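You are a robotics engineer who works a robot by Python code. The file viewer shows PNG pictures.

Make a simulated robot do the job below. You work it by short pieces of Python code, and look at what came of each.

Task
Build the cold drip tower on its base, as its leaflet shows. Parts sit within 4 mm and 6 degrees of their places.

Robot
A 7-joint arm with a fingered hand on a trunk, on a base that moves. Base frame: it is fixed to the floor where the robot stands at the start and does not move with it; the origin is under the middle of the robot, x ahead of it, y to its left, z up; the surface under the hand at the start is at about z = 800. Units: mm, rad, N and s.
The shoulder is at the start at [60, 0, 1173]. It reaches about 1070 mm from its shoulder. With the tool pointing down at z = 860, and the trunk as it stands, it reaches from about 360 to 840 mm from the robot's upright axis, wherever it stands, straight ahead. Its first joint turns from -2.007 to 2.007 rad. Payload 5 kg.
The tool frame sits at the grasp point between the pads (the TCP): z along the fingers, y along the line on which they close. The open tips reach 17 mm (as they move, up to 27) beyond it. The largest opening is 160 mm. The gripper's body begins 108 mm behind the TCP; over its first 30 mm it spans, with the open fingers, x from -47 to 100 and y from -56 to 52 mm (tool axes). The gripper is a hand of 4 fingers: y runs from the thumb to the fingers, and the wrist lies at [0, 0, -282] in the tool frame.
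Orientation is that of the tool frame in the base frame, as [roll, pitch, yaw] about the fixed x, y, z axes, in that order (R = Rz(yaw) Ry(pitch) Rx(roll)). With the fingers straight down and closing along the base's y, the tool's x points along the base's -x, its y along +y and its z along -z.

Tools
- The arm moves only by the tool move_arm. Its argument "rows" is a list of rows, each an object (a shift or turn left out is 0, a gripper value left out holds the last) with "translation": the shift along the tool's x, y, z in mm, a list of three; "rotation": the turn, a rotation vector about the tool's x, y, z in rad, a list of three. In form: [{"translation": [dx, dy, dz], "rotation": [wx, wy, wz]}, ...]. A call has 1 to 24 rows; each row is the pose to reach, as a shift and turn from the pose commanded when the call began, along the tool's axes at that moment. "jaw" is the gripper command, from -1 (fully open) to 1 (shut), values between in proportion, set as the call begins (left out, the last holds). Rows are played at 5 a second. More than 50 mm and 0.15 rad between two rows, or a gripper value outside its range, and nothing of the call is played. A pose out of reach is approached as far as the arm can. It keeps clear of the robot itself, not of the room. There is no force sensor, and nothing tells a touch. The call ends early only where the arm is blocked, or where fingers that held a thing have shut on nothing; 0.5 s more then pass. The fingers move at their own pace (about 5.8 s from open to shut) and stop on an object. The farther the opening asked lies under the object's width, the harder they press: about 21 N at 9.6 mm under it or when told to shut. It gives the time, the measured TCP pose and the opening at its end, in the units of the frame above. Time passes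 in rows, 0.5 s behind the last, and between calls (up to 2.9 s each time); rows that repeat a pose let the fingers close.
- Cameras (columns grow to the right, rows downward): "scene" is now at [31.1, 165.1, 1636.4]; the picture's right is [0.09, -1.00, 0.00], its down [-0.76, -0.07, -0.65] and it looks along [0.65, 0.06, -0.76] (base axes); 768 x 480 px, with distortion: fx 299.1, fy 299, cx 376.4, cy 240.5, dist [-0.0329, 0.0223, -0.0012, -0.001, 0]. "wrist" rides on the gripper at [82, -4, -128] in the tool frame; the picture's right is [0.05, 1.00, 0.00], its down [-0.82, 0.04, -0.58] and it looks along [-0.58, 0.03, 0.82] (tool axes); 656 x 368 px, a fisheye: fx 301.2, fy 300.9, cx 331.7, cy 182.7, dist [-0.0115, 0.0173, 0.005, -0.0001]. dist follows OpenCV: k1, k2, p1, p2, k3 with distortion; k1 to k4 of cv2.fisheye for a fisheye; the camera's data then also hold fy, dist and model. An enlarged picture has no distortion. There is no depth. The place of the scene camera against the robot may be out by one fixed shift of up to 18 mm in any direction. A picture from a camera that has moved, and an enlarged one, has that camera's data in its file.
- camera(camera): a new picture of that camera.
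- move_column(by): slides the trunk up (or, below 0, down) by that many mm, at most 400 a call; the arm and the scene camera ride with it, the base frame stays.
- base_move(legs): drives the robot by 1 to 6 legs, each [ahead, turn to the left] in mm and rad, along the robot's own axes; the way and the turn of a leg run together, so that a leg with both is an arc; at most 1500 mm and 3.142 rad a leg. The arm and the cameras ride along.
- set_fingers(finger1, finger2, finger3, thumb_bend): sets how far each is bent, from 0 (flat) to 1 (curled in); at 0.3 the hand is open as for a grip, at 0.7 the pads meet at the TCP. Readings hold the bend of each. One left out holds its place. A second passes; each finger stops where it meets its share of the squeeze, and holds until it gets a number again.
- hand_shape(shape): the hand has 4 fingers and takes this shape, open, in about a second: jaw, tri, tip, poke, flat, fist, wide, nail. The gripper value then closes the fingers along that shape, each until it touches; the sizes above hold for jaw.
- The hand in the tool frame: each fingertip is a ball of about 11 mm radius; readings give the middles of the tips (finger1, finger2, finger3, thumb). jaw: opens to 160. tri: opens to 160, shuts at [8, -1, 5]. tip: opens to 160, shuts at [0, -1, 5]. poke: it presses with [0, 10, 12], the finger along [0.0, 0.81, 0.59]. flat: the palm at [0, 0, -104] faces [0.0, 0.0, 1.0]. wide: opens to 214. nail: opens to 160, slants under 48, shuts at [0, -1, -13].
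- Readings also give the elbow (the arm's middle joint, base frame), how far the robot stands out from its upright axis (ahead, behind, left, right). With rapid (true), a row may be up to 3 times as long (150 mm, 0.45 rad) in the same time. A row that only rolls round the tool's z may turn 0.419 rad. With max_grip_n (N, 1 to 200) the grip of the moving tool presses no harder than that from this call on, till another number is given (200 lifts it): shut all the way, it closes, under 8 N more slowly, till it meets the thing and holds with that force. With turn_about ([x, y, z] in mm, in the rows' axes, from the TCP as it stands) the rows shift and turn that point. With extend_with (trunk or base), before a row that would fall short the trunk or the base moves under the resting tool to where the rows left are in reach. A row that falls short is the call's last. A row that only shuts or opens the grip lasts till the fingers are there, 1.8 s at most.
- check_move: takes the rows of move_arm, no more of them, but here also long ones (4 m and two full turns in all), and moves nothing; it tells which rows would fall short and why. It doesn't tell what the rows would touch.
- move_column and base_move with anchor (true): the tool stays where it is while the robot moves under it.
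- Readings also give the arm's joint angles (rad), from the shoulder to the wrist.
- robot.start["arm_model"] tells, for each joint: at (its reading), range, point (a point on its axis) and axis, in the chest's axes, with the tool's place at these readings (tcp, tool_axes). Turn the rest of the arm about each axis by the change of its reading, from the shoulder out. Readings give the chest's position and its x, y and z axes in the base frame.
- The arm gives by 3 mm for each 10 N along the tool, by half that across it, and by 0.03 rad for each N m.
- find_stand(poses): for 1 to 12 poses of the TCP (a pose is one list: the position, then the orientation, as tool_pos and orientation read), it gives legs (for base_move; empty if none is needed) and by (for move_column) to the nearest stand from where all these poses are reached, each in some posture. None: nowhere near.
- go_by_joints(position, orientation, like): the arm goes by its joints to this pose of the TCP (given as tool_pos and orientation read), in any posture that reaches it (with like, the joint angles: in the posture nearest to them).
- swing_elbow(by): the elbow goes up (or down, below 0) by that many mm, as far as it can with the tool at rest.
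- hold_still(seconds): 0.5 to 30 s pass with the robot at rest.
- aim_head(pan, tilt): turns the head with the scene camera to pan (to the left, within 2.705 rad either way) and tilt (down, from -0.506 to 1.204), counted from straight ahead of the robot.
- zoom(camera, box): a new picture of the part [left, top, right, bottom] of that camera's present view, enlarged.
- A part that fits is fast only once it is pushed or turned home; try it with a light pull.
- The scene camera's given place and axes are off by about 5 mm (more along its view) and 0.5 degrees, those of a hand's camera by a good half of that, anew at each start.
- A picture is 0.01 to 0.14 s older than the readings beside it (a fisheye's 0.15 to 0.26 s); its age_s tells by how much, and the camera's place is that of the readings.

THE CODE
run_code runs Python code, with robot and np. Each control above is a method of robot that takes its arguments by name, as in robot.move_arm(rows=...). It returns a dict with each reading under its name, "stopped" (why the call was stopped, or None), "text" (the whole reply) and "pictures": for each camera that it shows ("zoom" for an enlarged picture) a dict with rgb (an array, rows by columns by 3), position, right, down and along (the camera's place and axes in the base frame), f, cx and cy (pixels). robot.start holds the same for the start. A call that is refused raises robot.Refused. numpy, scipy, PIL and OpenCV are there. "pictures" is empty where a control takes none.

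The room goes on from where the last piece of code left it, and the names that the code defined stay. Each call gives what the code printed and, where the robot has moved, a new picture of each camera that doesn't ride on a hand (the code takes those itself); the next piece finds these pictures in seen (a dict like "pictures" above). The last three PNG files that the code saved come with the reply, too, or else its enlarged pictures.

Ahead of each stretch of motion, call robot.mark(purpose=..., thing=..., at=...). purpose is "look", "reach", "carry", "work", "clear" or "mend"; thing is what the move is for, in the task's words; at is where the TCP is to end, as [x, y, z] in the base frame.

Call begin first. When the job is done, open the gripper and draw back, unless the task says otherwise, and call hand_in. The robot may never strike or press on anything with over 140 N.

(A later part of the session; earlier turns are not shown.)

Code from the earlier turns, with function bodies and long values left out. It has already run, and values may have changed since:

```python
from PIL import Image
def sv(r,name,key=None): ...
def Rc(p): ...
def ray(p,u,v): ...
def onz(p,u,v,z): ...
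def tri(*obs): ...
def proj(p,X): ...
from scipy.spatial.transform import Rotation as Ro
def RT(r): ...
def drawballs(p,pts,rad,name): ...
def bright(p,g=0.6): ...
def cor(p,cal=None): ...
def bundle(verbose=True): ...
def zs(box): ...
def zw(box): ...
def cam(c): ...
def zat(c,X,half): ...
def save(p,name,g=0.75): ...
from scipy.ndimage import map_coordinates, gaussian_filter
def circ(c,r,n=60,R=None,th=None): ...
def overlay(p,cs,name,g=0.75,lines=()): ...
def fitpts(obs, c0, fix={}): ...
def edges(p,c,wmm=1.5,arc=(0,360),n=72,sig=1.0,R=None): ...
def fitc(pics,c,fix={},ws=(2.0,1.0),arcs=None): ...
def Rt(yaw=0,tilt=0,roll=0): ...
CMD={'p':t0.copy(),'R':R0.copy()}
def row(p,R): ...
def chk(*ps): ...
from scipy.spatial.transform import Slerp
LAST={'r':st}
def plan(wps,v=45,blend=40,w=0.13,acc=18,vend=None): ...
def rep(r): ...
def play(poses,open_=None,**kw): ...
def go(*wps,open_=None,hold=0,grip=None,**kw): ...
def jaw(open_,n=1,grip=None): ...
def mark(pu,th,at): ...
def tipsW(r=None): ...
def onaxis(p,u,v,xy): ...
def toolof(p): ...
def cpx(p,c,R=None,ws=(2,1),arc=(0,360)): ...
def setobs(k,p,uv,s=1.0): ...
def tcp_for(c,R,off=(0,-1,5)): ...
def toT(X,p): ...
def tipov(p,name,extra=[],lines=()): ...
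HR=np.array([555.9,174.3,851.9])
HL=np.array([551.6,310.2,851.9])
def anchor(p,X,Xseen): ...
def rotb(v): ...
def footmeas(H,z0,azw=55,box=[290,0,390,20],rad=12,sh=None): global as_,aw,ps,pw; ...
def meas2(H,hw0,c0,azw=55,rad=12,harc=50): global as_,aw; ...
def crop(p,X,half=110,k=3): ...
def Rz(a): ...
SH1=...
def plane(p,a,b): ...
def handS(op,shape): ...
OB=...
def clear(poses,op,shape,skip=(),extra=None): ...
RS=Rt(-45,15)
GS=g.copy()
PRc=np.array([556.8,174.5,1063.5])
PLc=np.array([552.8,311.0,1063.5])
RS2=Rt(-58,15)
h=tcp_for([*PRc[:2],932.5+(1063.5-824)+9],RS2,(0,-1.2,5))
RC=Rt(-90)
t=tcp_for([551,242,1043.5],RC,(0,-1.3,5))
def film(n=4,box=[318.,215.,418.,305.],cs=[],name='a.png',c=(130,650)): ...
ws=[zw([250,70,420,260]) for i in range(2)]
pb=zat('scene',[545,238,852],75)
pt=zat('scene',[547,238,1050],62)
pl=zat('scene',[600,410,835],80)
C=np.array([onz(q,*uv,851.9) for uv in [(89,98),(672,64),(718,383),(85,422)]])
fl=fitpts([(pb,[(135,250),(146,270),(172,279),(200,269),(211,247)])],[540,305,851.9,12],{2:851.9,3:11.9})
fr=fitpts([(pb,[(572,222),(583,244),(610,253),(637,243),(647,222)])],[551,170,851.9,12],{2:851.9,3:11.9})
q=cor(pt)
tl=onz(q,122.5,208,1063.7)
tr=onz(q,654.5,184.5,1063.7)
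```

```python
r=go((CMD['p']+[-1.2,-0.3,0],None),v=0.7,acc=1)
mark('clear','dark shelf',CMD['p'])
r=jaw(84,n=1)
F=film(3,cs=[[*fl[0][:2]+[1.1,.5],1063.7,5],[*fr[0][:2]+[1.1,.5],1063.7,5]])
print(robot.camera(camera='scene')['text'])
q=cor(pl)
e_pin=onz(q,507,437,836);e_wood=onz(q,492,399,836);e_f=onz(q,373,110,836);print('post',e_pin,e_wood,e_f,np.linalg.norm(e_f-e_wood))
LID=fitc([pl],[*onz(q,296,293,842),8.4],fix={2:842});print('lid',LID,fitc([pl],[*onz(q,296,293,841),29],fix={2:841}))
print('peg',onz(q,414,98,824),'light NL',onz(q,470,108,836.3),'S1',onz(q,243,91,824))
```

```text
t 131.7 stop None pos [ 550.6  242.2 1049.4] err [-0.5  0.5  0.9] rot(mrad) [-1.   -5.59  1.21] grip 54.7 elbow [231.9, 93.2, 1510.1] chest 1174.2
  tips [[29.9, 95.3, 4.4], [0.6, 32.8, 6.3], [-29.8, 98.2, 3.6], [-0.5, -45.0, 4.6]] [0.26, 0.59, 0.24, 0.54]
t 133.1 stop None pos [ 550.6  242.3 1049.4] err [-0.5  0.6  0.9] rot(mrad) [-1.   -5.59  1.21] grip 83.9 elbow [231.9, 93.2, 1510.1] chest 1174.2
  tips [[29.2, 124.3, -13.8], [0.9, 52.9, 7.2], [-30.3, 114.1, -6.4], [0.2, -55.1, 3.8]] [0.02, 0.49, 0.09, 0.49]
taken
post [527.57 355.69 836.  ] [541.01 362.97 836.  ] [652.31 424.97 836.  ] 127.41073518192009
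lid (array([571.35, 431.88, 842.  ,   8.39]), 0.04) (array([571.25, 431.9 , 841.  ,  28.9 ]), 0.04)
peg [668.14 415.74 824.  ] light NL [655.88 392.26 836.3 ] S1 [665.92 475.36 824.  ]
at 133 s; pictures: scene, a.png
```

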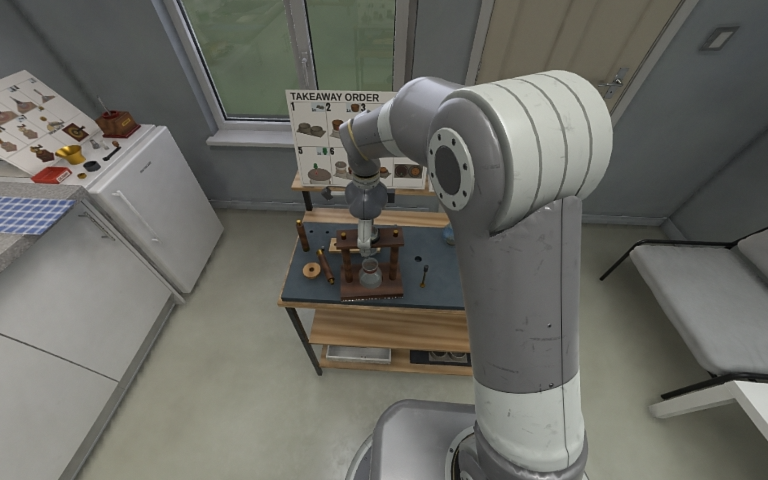

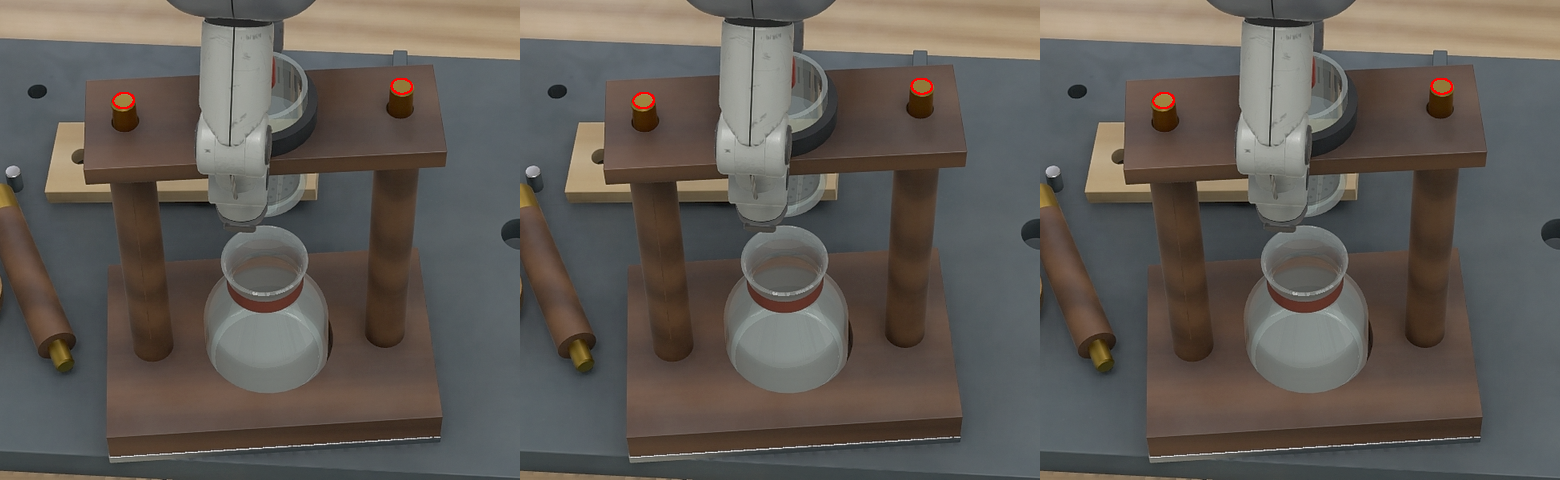

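```python
TR=np.array([559.4,169.2,1063.7]);TL=np.array([538.0,303.4,1063.7]);TC=(TR+TL)/2
ua=(TL-TR)/np.linalg.norm(TL-TR);TYAW=np.degrees(np.arctan2(ua[1],ua[0]))-90;print(TYAW)
def dist(o,X):
    if o[0]=='b': return np.linalg.norm(np.maximum(0,np.maximum(np.array(o[1])-X,X-np.array(o[2]))),axis=1)
    if o[0]=='r':
        Y=(X-np.array(o[1]))@Rz(o[3]);return np.linalg.norm(np.maximum(0,np.abs(Y)-np.array(o[2])),axis=1)
    return np.hypot(np.maximum(0,np.hypot(X[:,0]-o[1],X[:,1]-o[2])-o[3]),np.maximum(0,np.maximum(o[4]-X[:,2],X[:,2]-o[5])))
def elbow(Wp,chest,swing=0):
    Sh=np.array([60,0,chest]);d=Wp-Sh;L=min(np.linalg.norm(d),783);u=d/np.linalg.norm(d);a=(389**2-395**2+L*L)/(2*L);hh=np.sqrt(max(389**2-a*a,0))
    up=np.array([0,0,1.])-u[2]*u;up/=np.linalg.norm(up);lf=np.cross(up,u)
    return Sh+a*u+hh*(np.cos(swing)*up+np.sin(swing)*lf)
def clear(poses,op,shape,skip=(),extra=None,chest=None,lim=60):
    Hs=handS(op,shape);chest=chest or LAST['r']['chest position'][2]
    if extra is not None: Hs=np.vstack([Hs,extra])
    out={}
    for i,(p,R) in enumerate(poses):
        X=Hs[:,:3]@R.T+p;Wp=p+R@[0,0,-282]
        A=np.vstack([np.linspace(Wp,elbow(Wp,chest,s),20) for s in(-0.2,0.1)])
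        for k,o in OB.items():
            for kk,m in ((k,(dist(o,X)-Hs[:,3]).min()),('arm:'+k,dist(o,A).min()-50)):
                if kk not in skip and (kk not in out or m<out[kk][0]): out[kk]=(round(float(m)),i)
    return {k:v for k,v in out.items() if v[0]<lim}
OB.update({'tower':('r',[*TC[:2],1042],[30,88,6],TYAW),'base':('r',[*TC[:2],838],[60,95,14],TYAW),'pR':('c',*TR[:2],12,852,1064),'pL':('c',*TL[:2],12,852,1064),
 'cup':('c',*TC[:2],28,990,1070),'knob':('c',*TC[:2],7,1070,1088),'lid':('c',571.3,431.9,29,824,842),'light':('r',[687.5,307,835],[30,88,3],1.7),'S1':('c',667,476,12,824,963)})
dP=(e_f-e_wood)/np.linalg.norm(e_f-e_wood);yawP=np.degrees(np.arctan2(dP[1],dP[0]));print(yawP)
RL=Rt(yawP,0,2.0)
g=tcp_for(e_wood+dP*(123.5-24)+[0,0,0.5],RL,(0,-1.5,5))
p0=CMD['p'].copy()
path=plan([(p0+[0,0,95],CMD['R']),([645,435,1140],Rt(22)),([640,428,1000],RL),(g+[0,0,55],RL)],blend=[35,45,30],v=46,w=0.145,acc=14,vend=14)
print(len(path),clear(path,84,'tip'),'\n',clear([(g,RL)],34,'tip'))
RH=Rt(-100,-90,2.0);hh=tcp_for(TR+[0,0,24+9],RH,(0,-1.5,5))
print(chk(*path[3::3],(g,RL),([650,430,1000],RL),([680,330,1180],RL),([640,169,1190],RH),(hh,RH),(hh-[0,0,26],RH)))
```

```text
9.060301802030708
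29.120666529367426
24 {'tower': (9, 0), 'pL': (29, 23), 'cup': (12, 0), 'knob': (33, 1), 'S1': (16, 23), 'lid': (39, 23), 'light': (40, 23)} 
 {'tower': (44, 0), 'pL': (29, 0), 'S1': (1, 0), 'base': (51, 0), 'lid': (0, 0), 'light': (0, 0)}
every row is in reach
fingertips at the last pose, as now bent (base frame): [[678.0, 124.0, 1100.0], [612.0, 160.0, 1070.0], [670.0, 134.0, 1040.0], [507.0, 179.0, 1070.0]]
at 133 s; pictures: scene
```

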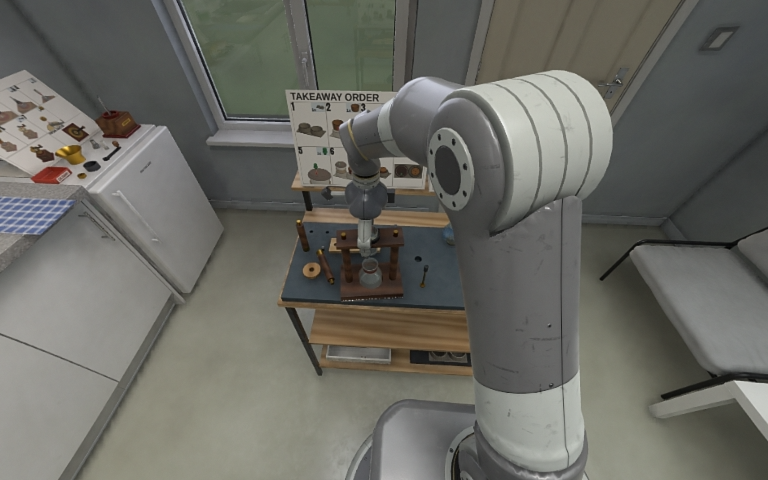

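```python
RL=Rt(yawP,6,2.0)
g=tcp_for(e_wood+dP*(123.5-24)+[0,0,0.5],RL,(0,-1.5,5))
path=plan([(p0+[0,0,95],CMD['R']),([642,430,1140],Rt(20,5)),([636,420,1000],RL),(g+[0,0,50],RL)],blend=[35,45,30],v=47,w=0.147,acc=15,vend=15)
print(len(path),clear(path,84,'tip'),'\n',clear([(g,RL)],34,'tip'))
mark('mend','short post',g)
r=play(path+[path[-1]]*(len(path)<24))
pw=zat('wrist',[610,405,836],75);print(toolof(pw)[1])
nP=np.array([-dP[1],dP[0],0])
tipov(pw,'a.png',[[571.3,431.9,841,29]],lines=[[e_wood+12*nP,e_wood+dP*123.5+12*nP,e_wood+dP*123.5-12*nP,e_wood-12*nP,e_wood+12*nP]])
```

```text
23 {'tower': (9, 0), 'pL': (19, 22), 'cup': (12, 0), 'knob': (33, 1), 'S1': (23, 22), 'lid': (34, 22), 'light': (35, 22)} 
 {'tower': (34, 0), 'arm:tower': (53, 0), 'pL': (19, 0), 'arm:pL': (53, 0), 'S1': (15, 0), 'base': (49, 0), 'lid': (-1, 0), 'light': (0, 0)}
t 138.1 stop None pos [625.2 414.  889.2] err [-1.63  1.71 -2.32] rot(mrad) [ 0.35 -1.27 -0.69] grip 83.9 elbow [363.5, 151.5, 1370.3] chest 1174.2
  tips [[29.2, 124.3, -13.8], [0.9, 52.9, 7.2], [-30.0, 125.0, -15.0], [0.2, -55.1, 3.8]] [0.01, 0.49, 0.01, 0.49]
[625.95 415.04 890.25]
at 138 s; pictures: scene, a.png
```

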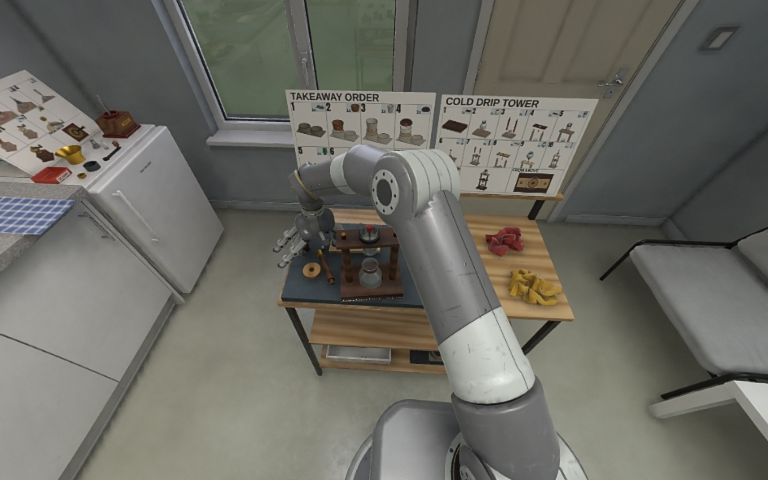

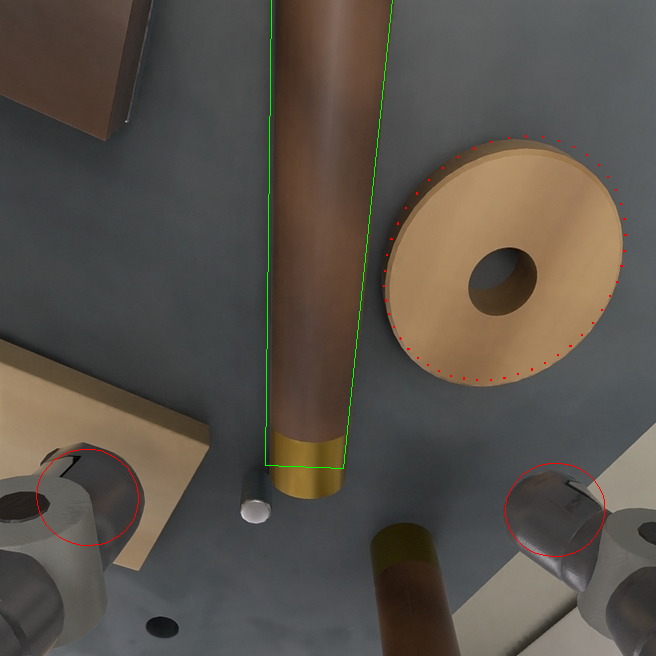

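```python
g=g-1.3*nP+0.5*dP+[0,0,0.3]
r=go((g,None),open_=35,v=6,acc=4,vend=4)
r=jaw(12)
pw=zat('wrist',[620,408,836],55);print(toolof(pw)[1]);LY0=pw
tipov(pw,'a.png')
ps=zat('scene',[610,400,850],70);tipov(ps,'b.png')
```

```text
t 140.4 stop None pos [628.2 412.  844.2] err [0.31 0.6  2.38] rot(mrad) [-1.55 -8.06  2.77] grip 34.4 elbow [375.8, 157.6, 1347.2] chest 1174.3
  tips [[29.8, 125.7, -15.2], [0.5, 28.1, 6.1], [-30.0, 125.0, -15.0], [-0.4, -30.5, 3.8]] [0.01, 0.62, 0.01, 0.62]
t 141.5 stop None pos [626.7 411.8 842.8] err [-1.19  0.4   0.98] rot(mrad) [-1.17 -6.7   1.88] grip 24.8 elbow [374.6, 156.8, 1342.7] chest 1174.2
  tips [[29.7, 110.1, -3.3], [-0.2, 17.8, 2.9], [-30.6, 110.1, -3.4], [0.3, -22.2, 2.4]] [0.14, 0.67, 0.14, 0.64]
[627.42 411.77 843.47]
at 142 s; pictures: scene, a.png, b.png
```

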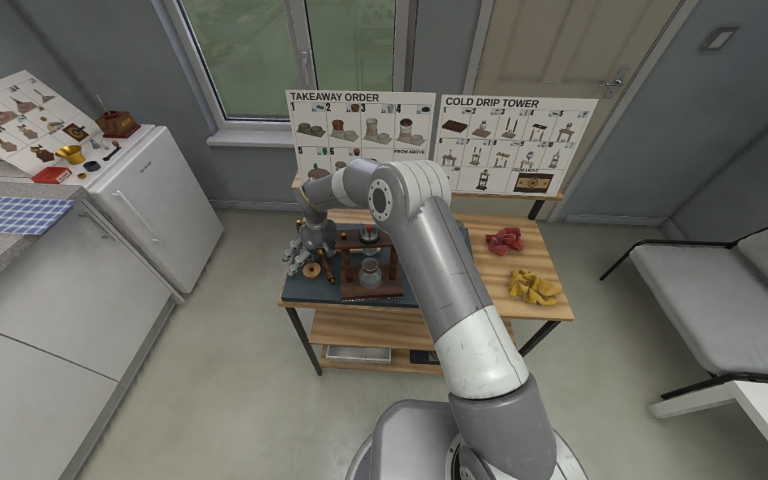

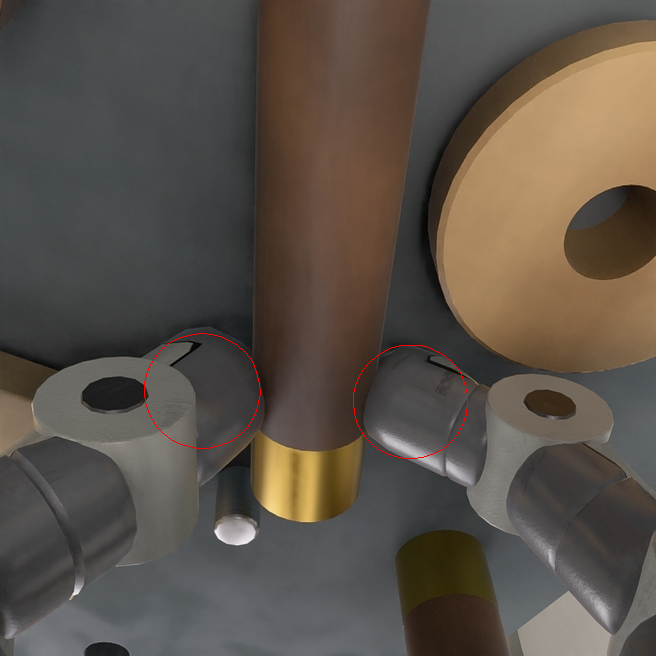

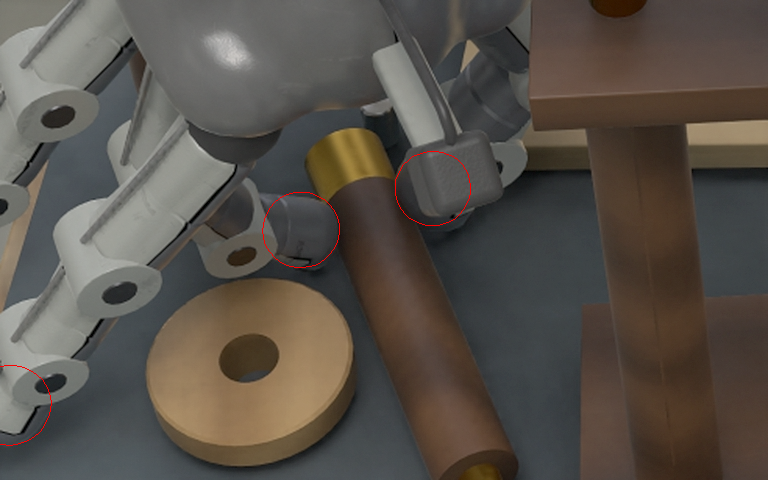

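```python
r=go((g+[4,5,45],None),v=16,acc=6,vend=12,hold=1)
pw=zat('wrist',np.array([620,408,836])+[4,5,44],55);print(toolof(pw)[1]);LY1=pw
tipov(pw,'a.png')
ps=zat('scene',[590,390,880],70);tipov(ps,'b.png',lines=[[e_wood+[4,5,44],e_wood+[4,5,44]+dP*123.5]]);LY1s=ps
```

```text
t 143.0 stop None pos [631.1 417.1 886.4] err [-0.79  0.7  -0.42] rot(mrad) [ 0.57 -5.73  2.09] grip 24.8 elbow [363.3, 153.6, 1359.7] chest 1174.2
  tips [[30.2, 94.6, 5.1], [-0.2, 17.8, 2.9], [-29.7, 95.1, 5.5], [-0.4, -21.6, 3.0]] [0.26, 0.67, 0.26, 0.64]
[630.73 419.73 885.24]
at 143 s; pictures: scene, a.png, b.png
```

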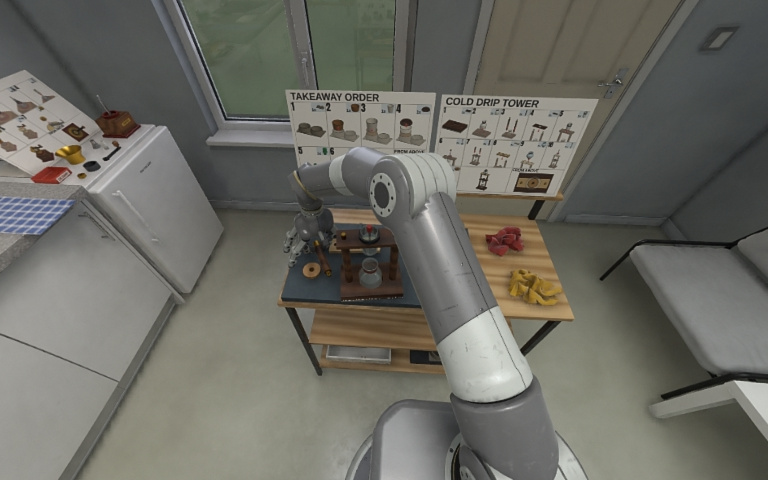

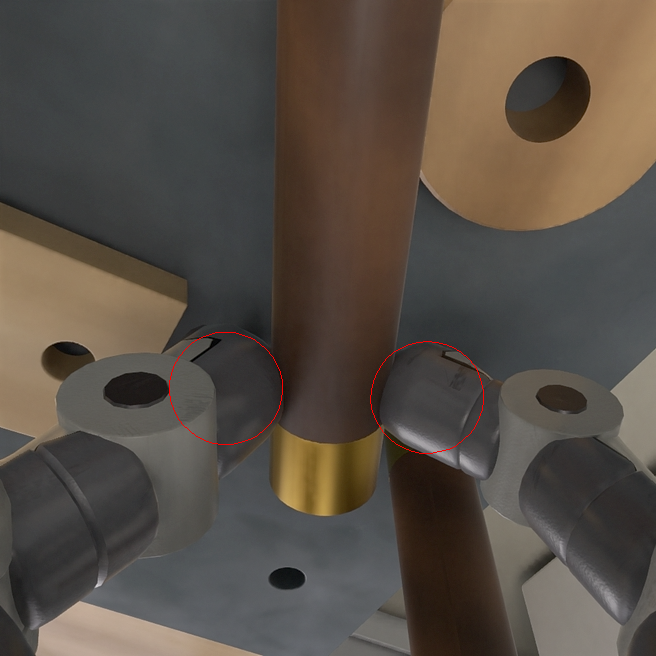

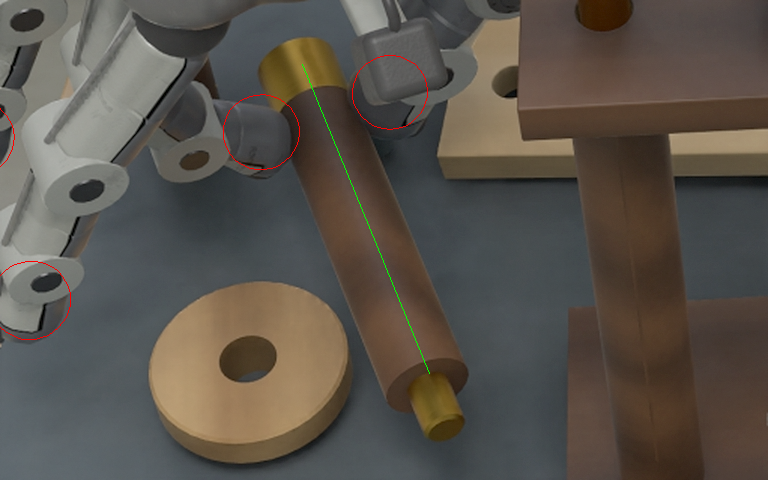

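```python
RH=Rt(-100,-87,2.0)
pc_T=np.array([0,-1.7,7.5])
hh=tcp_for(TR+[0,0,24+14],RH,pc_T)
ax_T=RL.T@(-dP+[0,0,-0.05])
held=[[*(pc_T+ax_T*s),13] for s in range(-12,112,10)]
def mix(A,B_,t): return Slerp([0,1],Ro.from_matrix([A,B_]))(t).as_matrix()
path=plan([([642,432,1010],RL),([635,430,1170],mix(RL,RH,.15)),([572,215,1195],mix(RL,RH,.85)),(hh+[0,0,50],RH),(hh,RH)],blend=[40,55,40,20],v=44,w=0.14,acc=14,vend=9)
print(len(path),clear(path,24,'tip',extra=held),RH@ax_T)
print(chk(*path[::2],path[-1]))
```

```text
27 {'tower': (16, 1), 'pR': (13, 26), 'pL': (26, 0), 'cup': (32, 26), 'knob': (48, 26), 'S1': (18, 0), 'base': (32, 0), 'lid': (34, 0), 'light': (41, 0)} [-0. -0.  1.]
every row is in reach
fingertips at the last pose, as now bent (base frame): [[654.0, 148.0, 1132.0], [578.0, 162.0, 1102.0], [653.0, 145.0, 1072.0], [539.0, 169.0, 1101.0]]
at 143 s; pictures: scene
```

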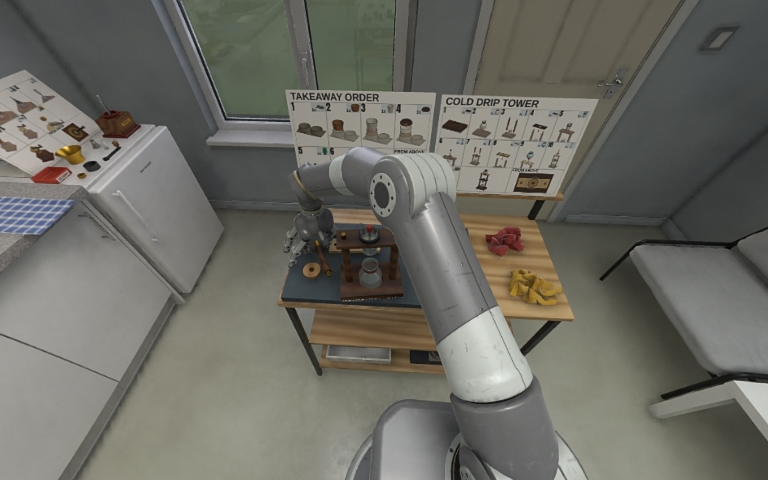

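```python
path=plan([([643,434,1010],RL),([635,430,1170],mix(RL,RH,.2)),([572,215,1195],mix(RL,RH,.85)),(hh+[0,0,50],RH),(hh+[0,0,8],RH)],blend=[40,55,40,20],v=47,w=0.147,acc=18,vend=13)
print(len(path),clear(path,24,'tip',extra=held))
mark('carry','short post',hh-[0,0,30])
r=play(path+[path[-1]]*max(1,24-len(path)))
print(r['joint angles'])
pw=zat('wrist',TR+[0,0,15],42);ps=zat('scene',TR+[0,0,75],80);print(toolof(pw)[1])
overlay(pw,[[*TR,5]],'a.png');overlay(ps,[[*TR,5]],'b.png');w12=cam('wrist');save(w12,'c.png')
```

```text
24 {'tower': (17, 0), 'pR': (21, 23), 'pL': (26, 0), 'cup': (36, 23), 'knob': (49, 23), 'S1': (19, 0), 'base': (35, 0), 'lid': (36, 0), 'light': (44, 0)}
t 148.4 stop None pos [ 558.8  159.8 1108.5] err [-0.71 -1.72 -1.6 ] rot(mrad) [2.78 0.9  6.01] grip 24.4 elbow [292.0, -132.8, 1456.0] chest 1173.8
  tips [[30.2, 94.6, 5.1], [-0.2, 17.8, 2.9], [-29.7, 95.1, 5.5], [-0.4, -21.6, 3.0]] [0.26, 0.67, 0.26, 0.64]
[0.581, 0.661, 0.377, 2.093, 0.904, 1.611, -1.6]
[ 556.48  162.16 1106.88]
at 148 s; pictures: scene, a.png, b.png, c.png
```

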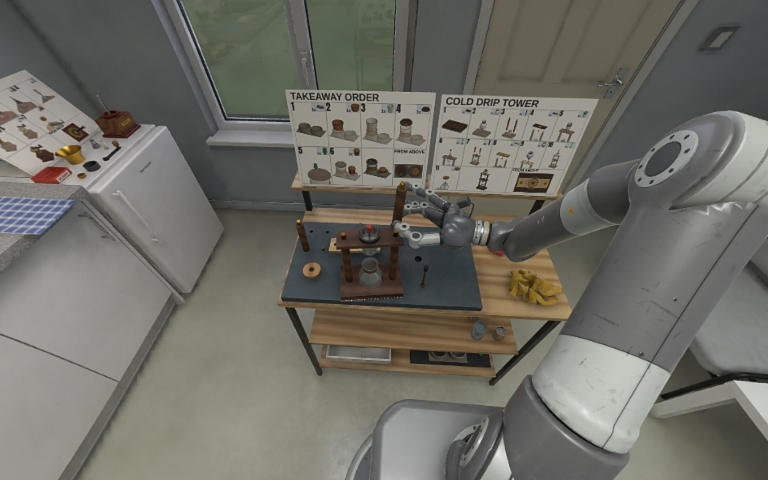

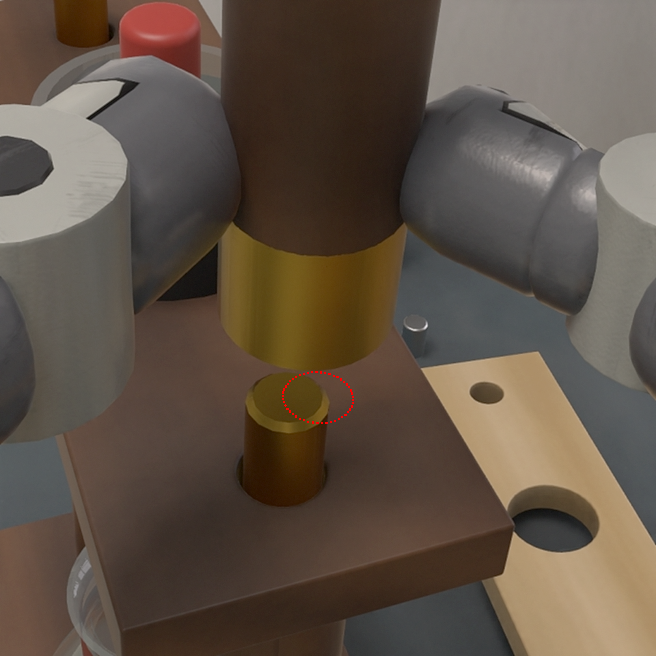

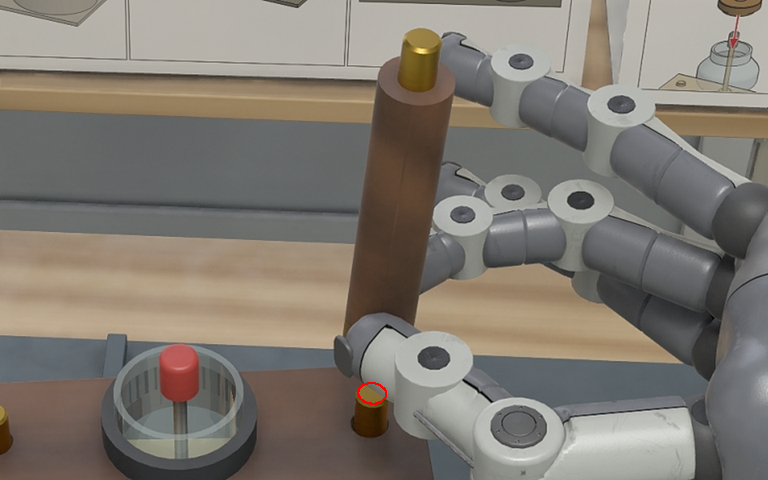

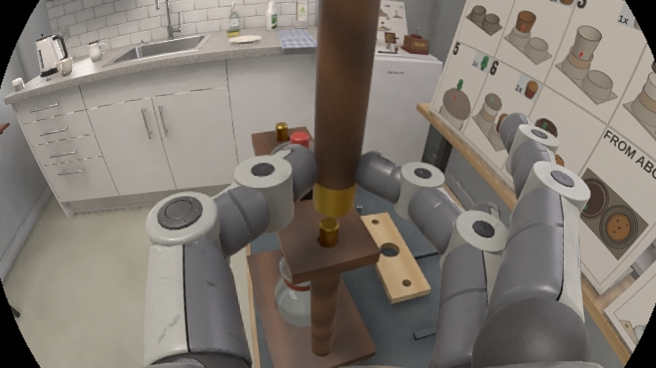

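```python
def edge_u(p,u,v,w=6):
    im=gaussian_filter(p['rgb'][max(0,v-4):v+5].astype(float).mean(0),(1,0));gq=np.linalg.norm(np.gradient(im,axis=0),axis=1)
    j=u-w+int(gq[u-w:u+w+1].argmax());a,b,c_=gq[j-1:j+2];return j+0.5*(a-c_)/(a-2*b+c_+1e-9)
def axplane(p,rows,w=6):
    q=cor(p);L=[];Rr=[]
    for v,ul,ur in rows:
        if ul: L.append(ray(q,edge_u(p,ul,v,w),v)[1])
        if ur: Rr.append(ray(q,edge_u(p,ur,v,w),v)[1])
    nl=np.linalg.svd(np.array(L))[2][2];nr=np.linalg.svd(np.array(Rr))[2][2]
    if nl@nr<0: nr=-nr
    n=(nl+nr)/np.linalg.norm(nl+nr);return n,n@q['position']
def axat(pa,pb_,z): return np.linalg.solve([pa[0][:2],pb_[0][:2]],[pa[1]-pa[0][2]*z,pb_[1]-pb_[0][2]*z])
pinw=fitc([pw],[*onz(cor(pw),287,398,1063.7),5],fix={2:1063.7},ws=(0.5,));print('pin w',pinw)
aw=anchor(pw,TR,pinw[0][:3]);a12=anchor(w12,TR,pinw[0][:3])
Pw=axplane(a12,[(10,320,379),(40,318,375),(70,316,371),(100,316,368),(130,316,364)],3)
Pw2=axplane(aw,[(8,222,439),(40,221,434),(75,221,430),(255,219,402),(285,220,398),(305,221,395)])
Ps=axplane(ps,[(100,375,452),(150,368,446),(190,363,439),(240,356,None),(300,349,421),(312,347,419)])
for z in (1064,1085,1110,1208): print(z,axat(Pw,Ps,z)-TR[:2],axat(Pw2,Ps,z)-TR[:2])
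print('top',onaxis(ps,415.5,80,axat(Pw,Ps,1208)))
ft=fitpts([(aw,[(221,315),(238,346),(270,365),(308,371),(345,365),(378,346),(394,315)])],[*TR[:2],1085,12],{3:12,1:axat(Pw,Ps,1085)[1]});print('foot',ft,ft[0][:3]-TR)
pz=zat('scene',TR,22);save(pz,'b.png')
print('pin s',axplane(pz,[(270,330,437),(300,330,437)],10))
overlay(aw,[ft[0],[*TR,5]],'a.png',lines=[[TR,TR-[0,0,200]]])
overlay(a12,[],'c.png',lines=[np.linspace(TR+[0,0,150],TR-[0,0,212],30)])
```

```text
pin w (array([ 555.08,  170.01, 1063.7 ,    4.97]), 0.05)
1064 [1.48 1.4 ] [2.02 1.37]
1085 [1.33 0.26] [1.8  0.23]
1110 [ 1.16 -1.1 ] [ 1.53 -1.13]
1208 [ 0.49 -6.44] [ 0.48 -6.44]
top [ 559.89  163.06 1206.43]
foot (array([ 561.08,  169.46, 1080.23,   12.  ]), 0.13) [ 1.68  0.26 16.53]
pin s (array([ 0.27, -0.93,  0.25]), np.float64(253.80093695348927))
at 148 s; pictures: b.png, a.png, c.png
```

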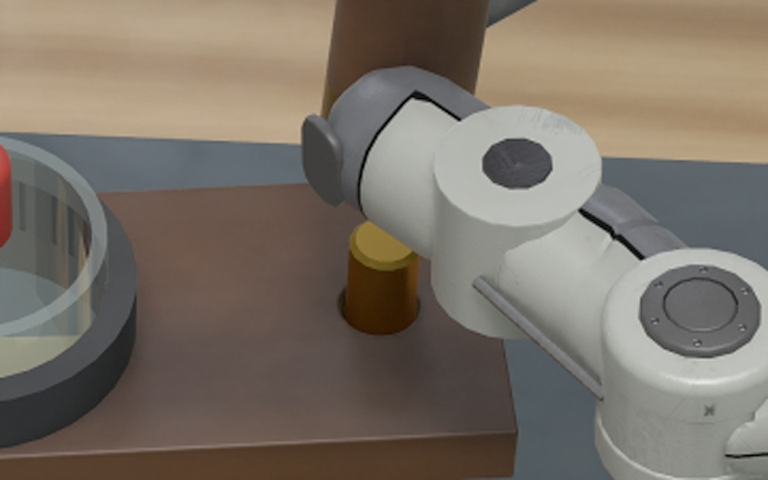

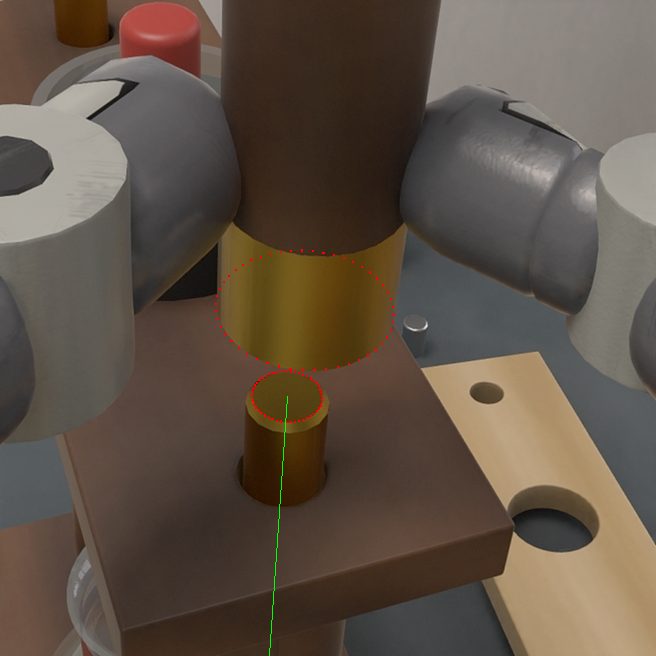

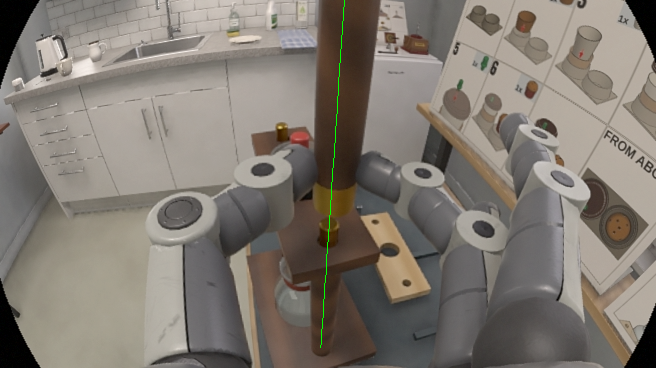

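```python
print(onz(cor(pz),383.5,241,1063.7))
foot=np.array([TR[0]+1.7,TR[1]+0.5,1081.3]);ax=np.array([-0.008,-0.0545,1]);ax/=np.linalg.norm(ax)
dR=rotb(np.cross(ax,[0,0,1]))
tgt=TR+[0,0,4.5]
r=go((tgt+dR@(CMD['p']+[0,0,-2]-foot)+[0,0,2],dR@CMD['R']),v=5,acc=5,w=0.02,hold=2)
def meas3():
    global pw,ps,pz,aw,Pw,Ps
    pw=zat('wrist',TR+[0,0,15],42);ps=zat('scene',TR+[0,0,65],70);pz=zat('scene',TR+[0,0,5],24)
    overlay(pw,[],'a.png');overlay(ps,[[*TR,5],[*(TR+[0,0,128.5]),12]],'b.png');overlay(pz,[[*TR,5],[*TR[:2],1048,6]],'c.png')
meas3()
```

```text
[ 559.13  169.34 1063.7 ]
t 149.7 stop None pos [ 559.1  162.1 1096. ] err [ 1.08 -0.39 -1.41] rot(mrad) [ 4.11 -3.27 -5.77] grip 23.6 elbow [290.8, -130.8, 1461.1] chest 1173.8
  tips [[30.2, 94.6, 5.1], [-0.2, 17.8, 2.9], [-29.7, 95.1, 5.5], [-0.4, -21.6, 3.0]] [0.26, 0.67, 0.26, 0.64]
at 150 s; pictures: scene, a.png, b.png, c.png
```

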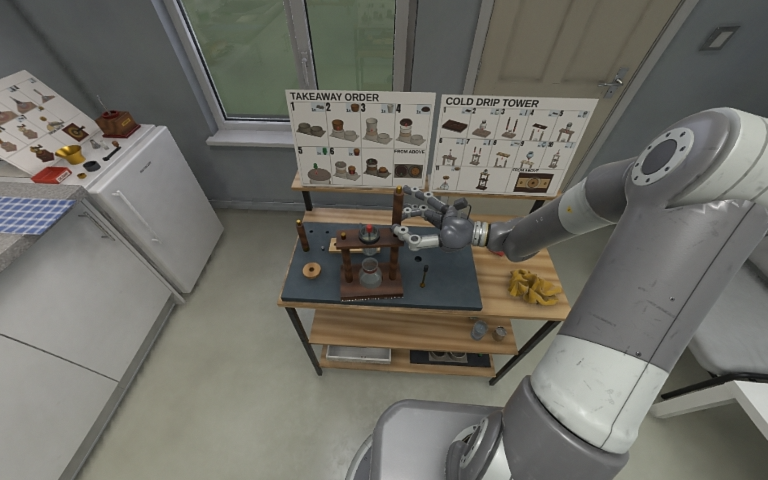

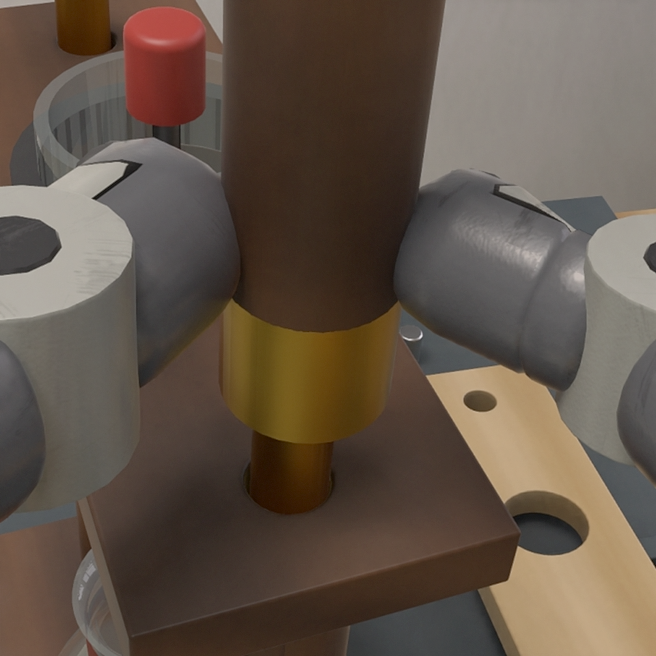

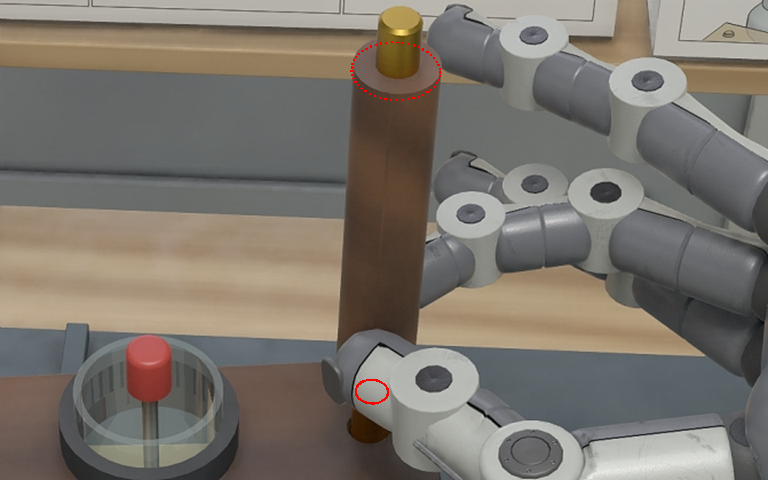

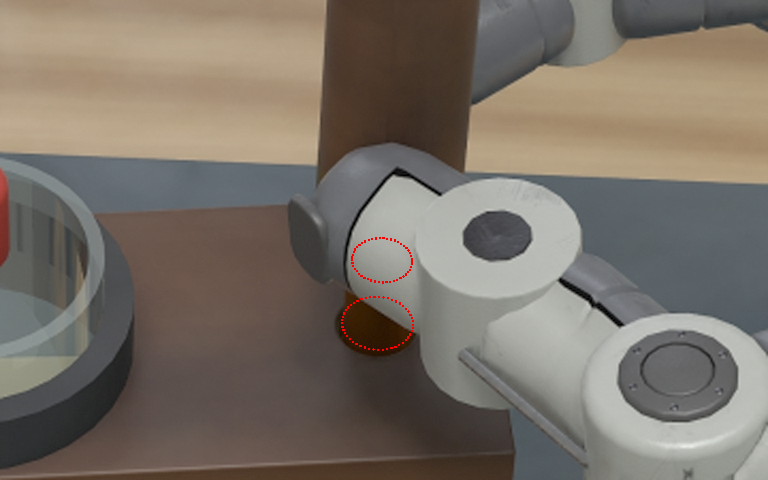

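```python
def lat(p,v,ul,ur,y,w=6):
    q=cor(p);d=ray(q,edge_u(p,ul,v,w),v)[1]+ray(q,edge_u(p,ur,v,w),v)[1];o=q['position'];return o+d*(y-o[1])/d[1]
print('pin',[lat(pw,v,252,333,170,5) for v in (442,448,452)])
print('post',[lat(pw,*a,170) for a in [(20,223,443),(80,222,434),(140,222,425),(345,220,394),(370,220,390)]])
Ps=axplane(ps,[(100,350,439),(150,347,435),(190,345,428),(240,342,None),(310,338,419),(325,338,418)])
Pz=axplane(pz,[(10,327,478),(60,324,None),(120,321,470),(150,319,467)],8)
for z in (1064,1110,1190): print(z,axat((np.array([1,0,0]),TR[0]),Ps,z)-TR[:2],axat((np.array([1,0,0]),TR[0]),Pz,z)-TR[:2])
```

```text
pin [array([ 556.34,  170.  , 1055.2 ]), array([ 556.36,  170.  , 1053.89]), array([ 556.36,  170.  , 1053.02])]
post [array([ 557.02,  170.  , 1123.95]), array([ 557.1,  170. , 1116.3]), array([ 557.21,  170.  , 1108.08]), array([ 557.5 ,  170.  , 1074.58]), array([ 557.56,  170.  , 1069.8 ])]
1064 [ 0.   -0.14] [ 0.   -0.22]
1110 [ 0.   -0.18] [ 0.   -0.25]
1190 [ 0.   -0.25] [ 0.   -0.31]
at 150 s; pictures: none, as the robot has not moved
```

```python
h2=CMD['p']+[-1.2,0.3,0];R1=CMD['R']
r=play([(h2+[0,0,-d],R1) for d in (0.7,2.5,4.5,6.5,8.5,9)])
meas3()
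print('pin',[lat(pw,v,252,333,170,10) for v in (478,484)])
```

```text
t 151.2 stop None pos [ 557.4  161.7 1088.1] err [ 0.58 -1.09 -0.31] rot(mrad) [ 7.16 -3.17 -1.8 ] grip 23.6 elbow [294.7, -131.9, 1456.3] chest 1173.8
  tips [[30.2, 94.6, 5.1], [-0.2, 17.8, 2.9], [-29.7, 95.1, 5.5], [-0.4, -21.6, 3.0]] [0.26, 0.67, 0.26, 0.64]
pin [array([ 556.7 ,  170.  , 1049.19]), array([ 557.59,  170.  , 1047.72])]
at 151 s; pictures: scene, a.png, b.png, c.png
```

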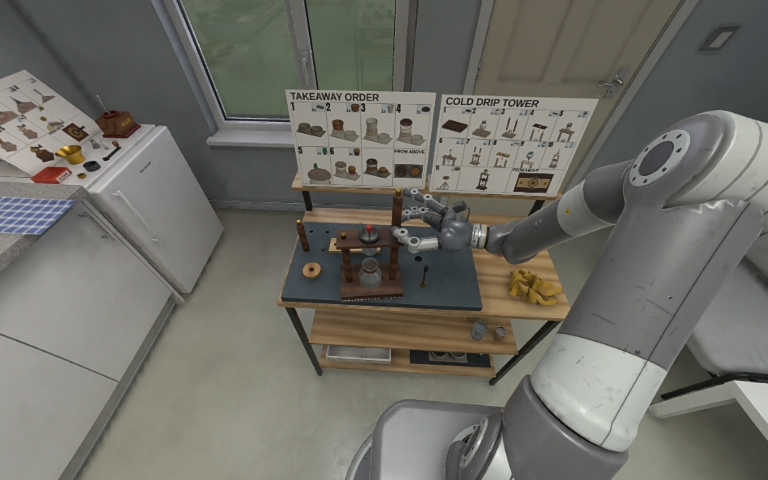

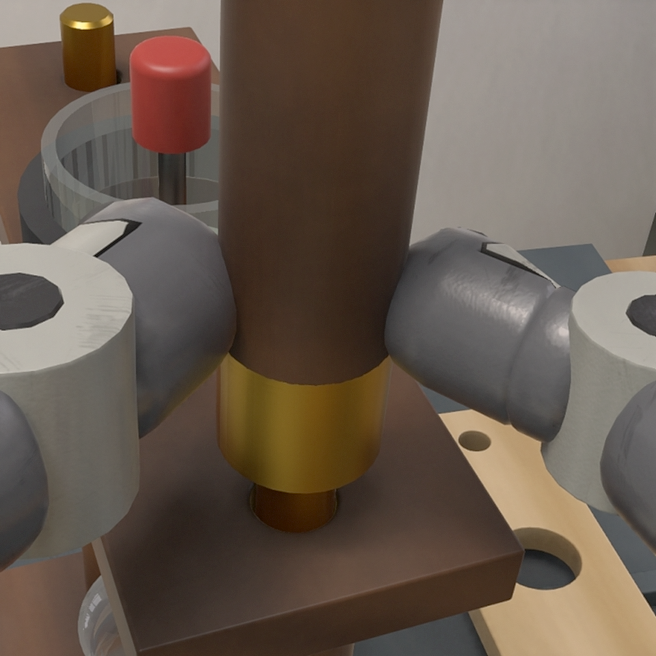

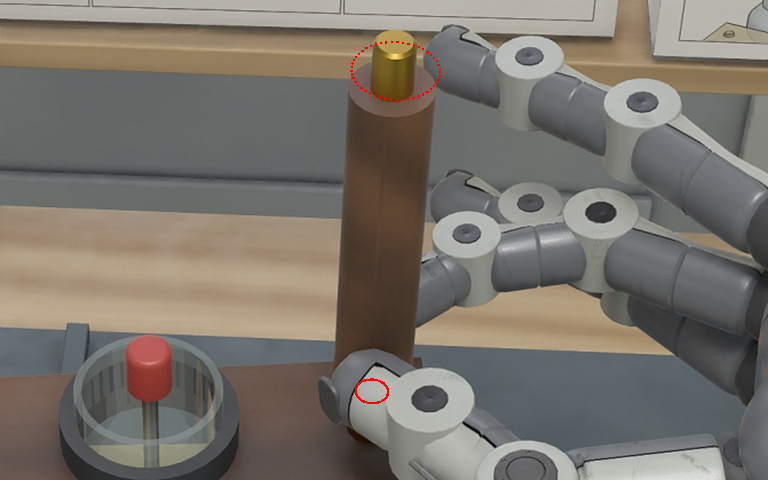

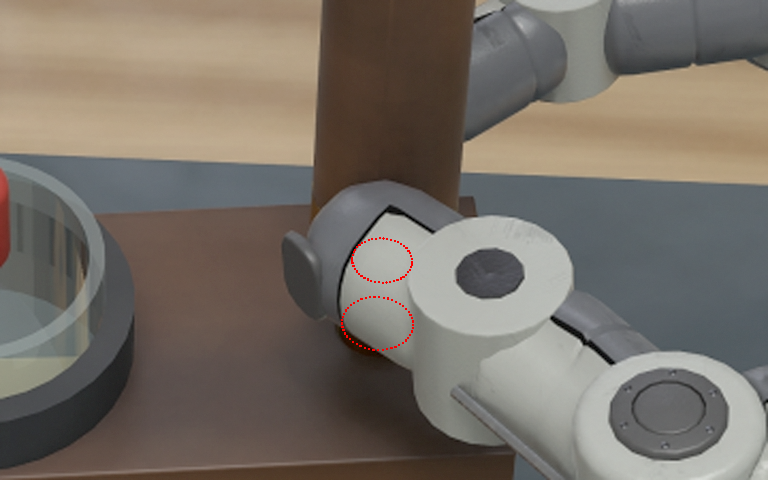

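```python
h2=h2+[0,-0.3,0]
r=play([(h2+[0,0,-d],R1) for d in (11,14,17,19.5,21.3,22.3,22.3)])
meas3()
overlay(ps,[[*TR[:2],1172,12],[*TR[:2],1187.5,5]],'b.png')
```

```text
t 152.7 stop None pos [ 558.5  163.7 1074.8] err [ 1.68  1.21 -0.31] rot(mrad) [ 7.13 -3.37 -2.79] grip 23.6 elbow [301.8, -137.1, 1445.7] chest 1173.9
  tips [[30.2, 94.6, 5.1], [-0.2, 17.8, 2.9], [-29.7, 95.1, 5.5], [-0.4, -21.6, 3.0]] [0.26, 0.67, 0.26, 0.64]
at 153 s; pictures: scene, a.png, c.png, b.png
```

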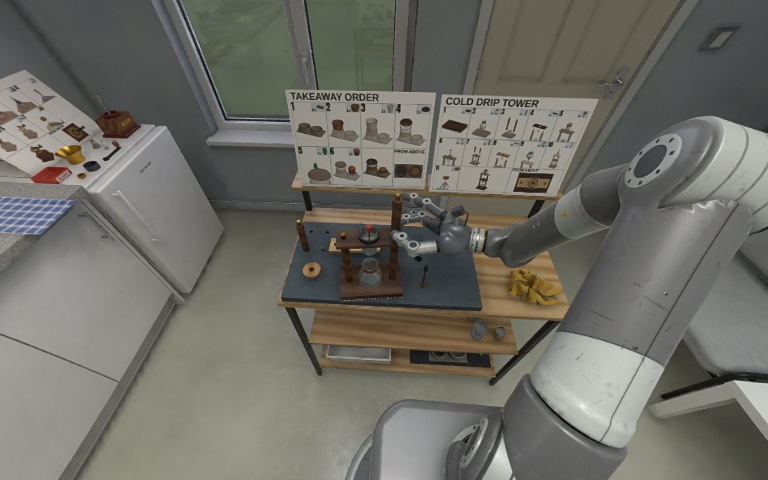

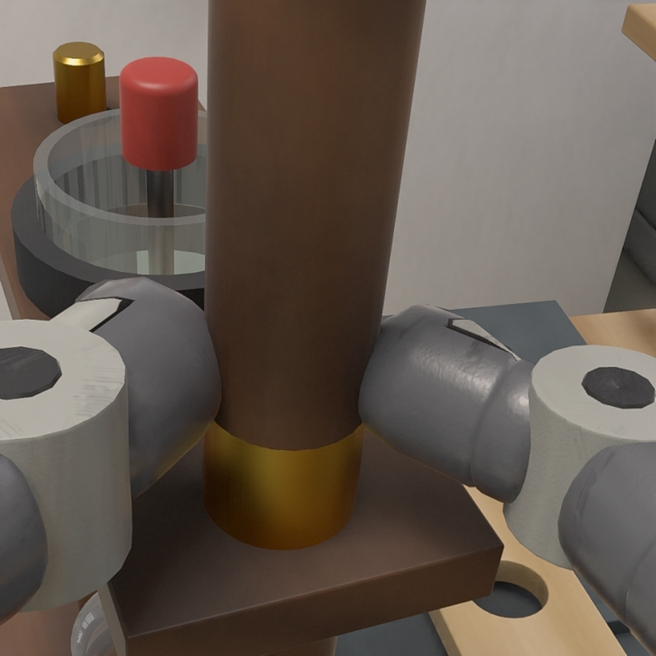

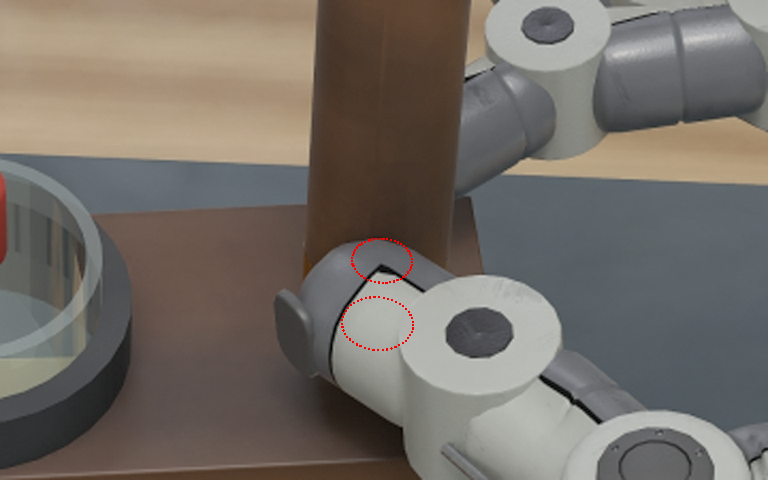

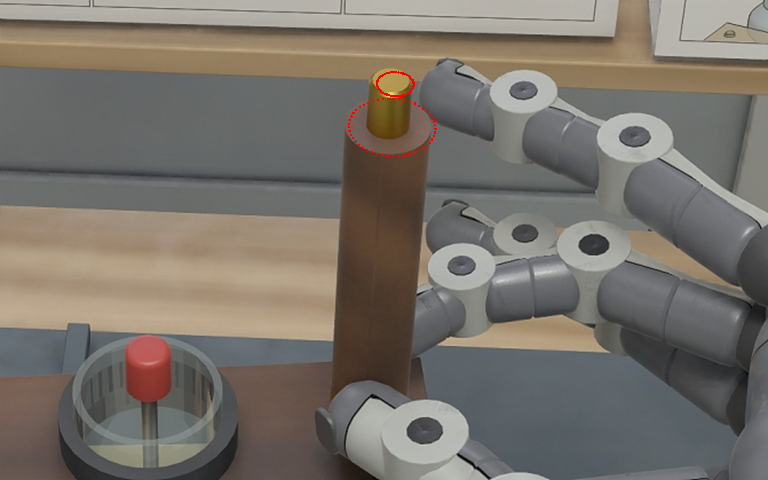

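```python
mark('clear','short post',CMD['p']+CMD['R']@np.array([0,0,-60])+[0,0,200])
r=play([(h2+[0,-0.3,-23],R1)]*5,open_=48)
OB['pR']=('c',*TR[:2],12,852,1188)
r=go((CMD['p']+CMD['R']@np.array([0,0,-60]),None),v=22,acc=9,vend=14)
U1=zat('scene',TC+[0,0,60],85);overlay(U1,[[*TR[:2],1172,12],[*TR[:2],1187.5,5],[*TL,5]],'a.png')
r=robot.move_column(by=200);CMD['p']=CMD['p']+[0,0,200];rep(r)
U2=zat('scene',TC+[0,0,60],85);overlay(U2,[[*TR[:2],1172,12],[*TR[:2],1187.5,5],[*TL,5]],'b.png')
RS=Rt(-15,20)
S1=np.array([666.8,475.6])
g=tcp_for([*S1,932.5],RS,(0,-1.7,5))
path=plan([([585,150,1300],mix(CMD['R'],RS,.3)),([640,430,1260],mix(CMD['R'],RS,.9)),(g+[0,0,170],RS),(g+[0,0,45],RS)],blend=[40,60,30],v=46,w=0.145,acc=15,vend=12)
print(len(path),clear(path,48,'tip'),clear([(g,RS)],46,'tip'),chk(*path[::2],(g,RS)))
```

```text
t 154.7 stop None pos [ 556.8  162.8 1074.9] err [-0.02  0.61  0.49] rot(mrad) [ 7.13 -3.37 -2.79] grip 46.9 elbow [303.8, -134.7, 1446.5] chest 1173.8
  tips [[29.5, 123.7, -15.1], [-0.8, 34.3, 8.0], [-29.9, 123.4, -14.5], [0.1, -37.0, 4.2]] [0.02, 0.58, 0.02, 0.58]
t 156.2 stop None pos [ 544.4  105.6 1079.6] err [ 0.    1.76 -1.23] rot(mrad) [ 2.15 -2.88 -3.77] grip 46.9 elbow [285.3, -159.4, 1447.2] chest 1173.8
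  tips [[30.6, 125.4, -14.7], [-0.8, 34.3, 8.0], [-29.6, 125.3, -15.8], [0.1, -37.0, 4.2]] [0.02, 0.58, 0.02, 0.58]
t 159.0 stop None pos [ 544.6  104.8 1277.9] err [ 0.2   0.96 -2.93] rot(mrad) [ 6.11 -3.43 -2.78] grip 46.9 elbow [288.6, -157.2, 1649.7] chest 1374.0
  tips [[30.6, 125.4, -14.7], [-0.8, 34.3, 8.0], [-29.6, 125.3, -15.8], [0.1, -37.0, 4.2]] [0.02, 0.58, 0.02, 0.58]
24 {'S1': (15, 23)} {'S1': (10, 0)} every row is in reach
fingertips at the last pose, as now bent (base frame): [[665.0, 609.0, 940.0], [676.0, 512.0, 929.0], [720.0, 594.0, 960.0], [657.0, 443.0, 932.0]]
at 159 s; pictures: scene, a.png, b.png
```

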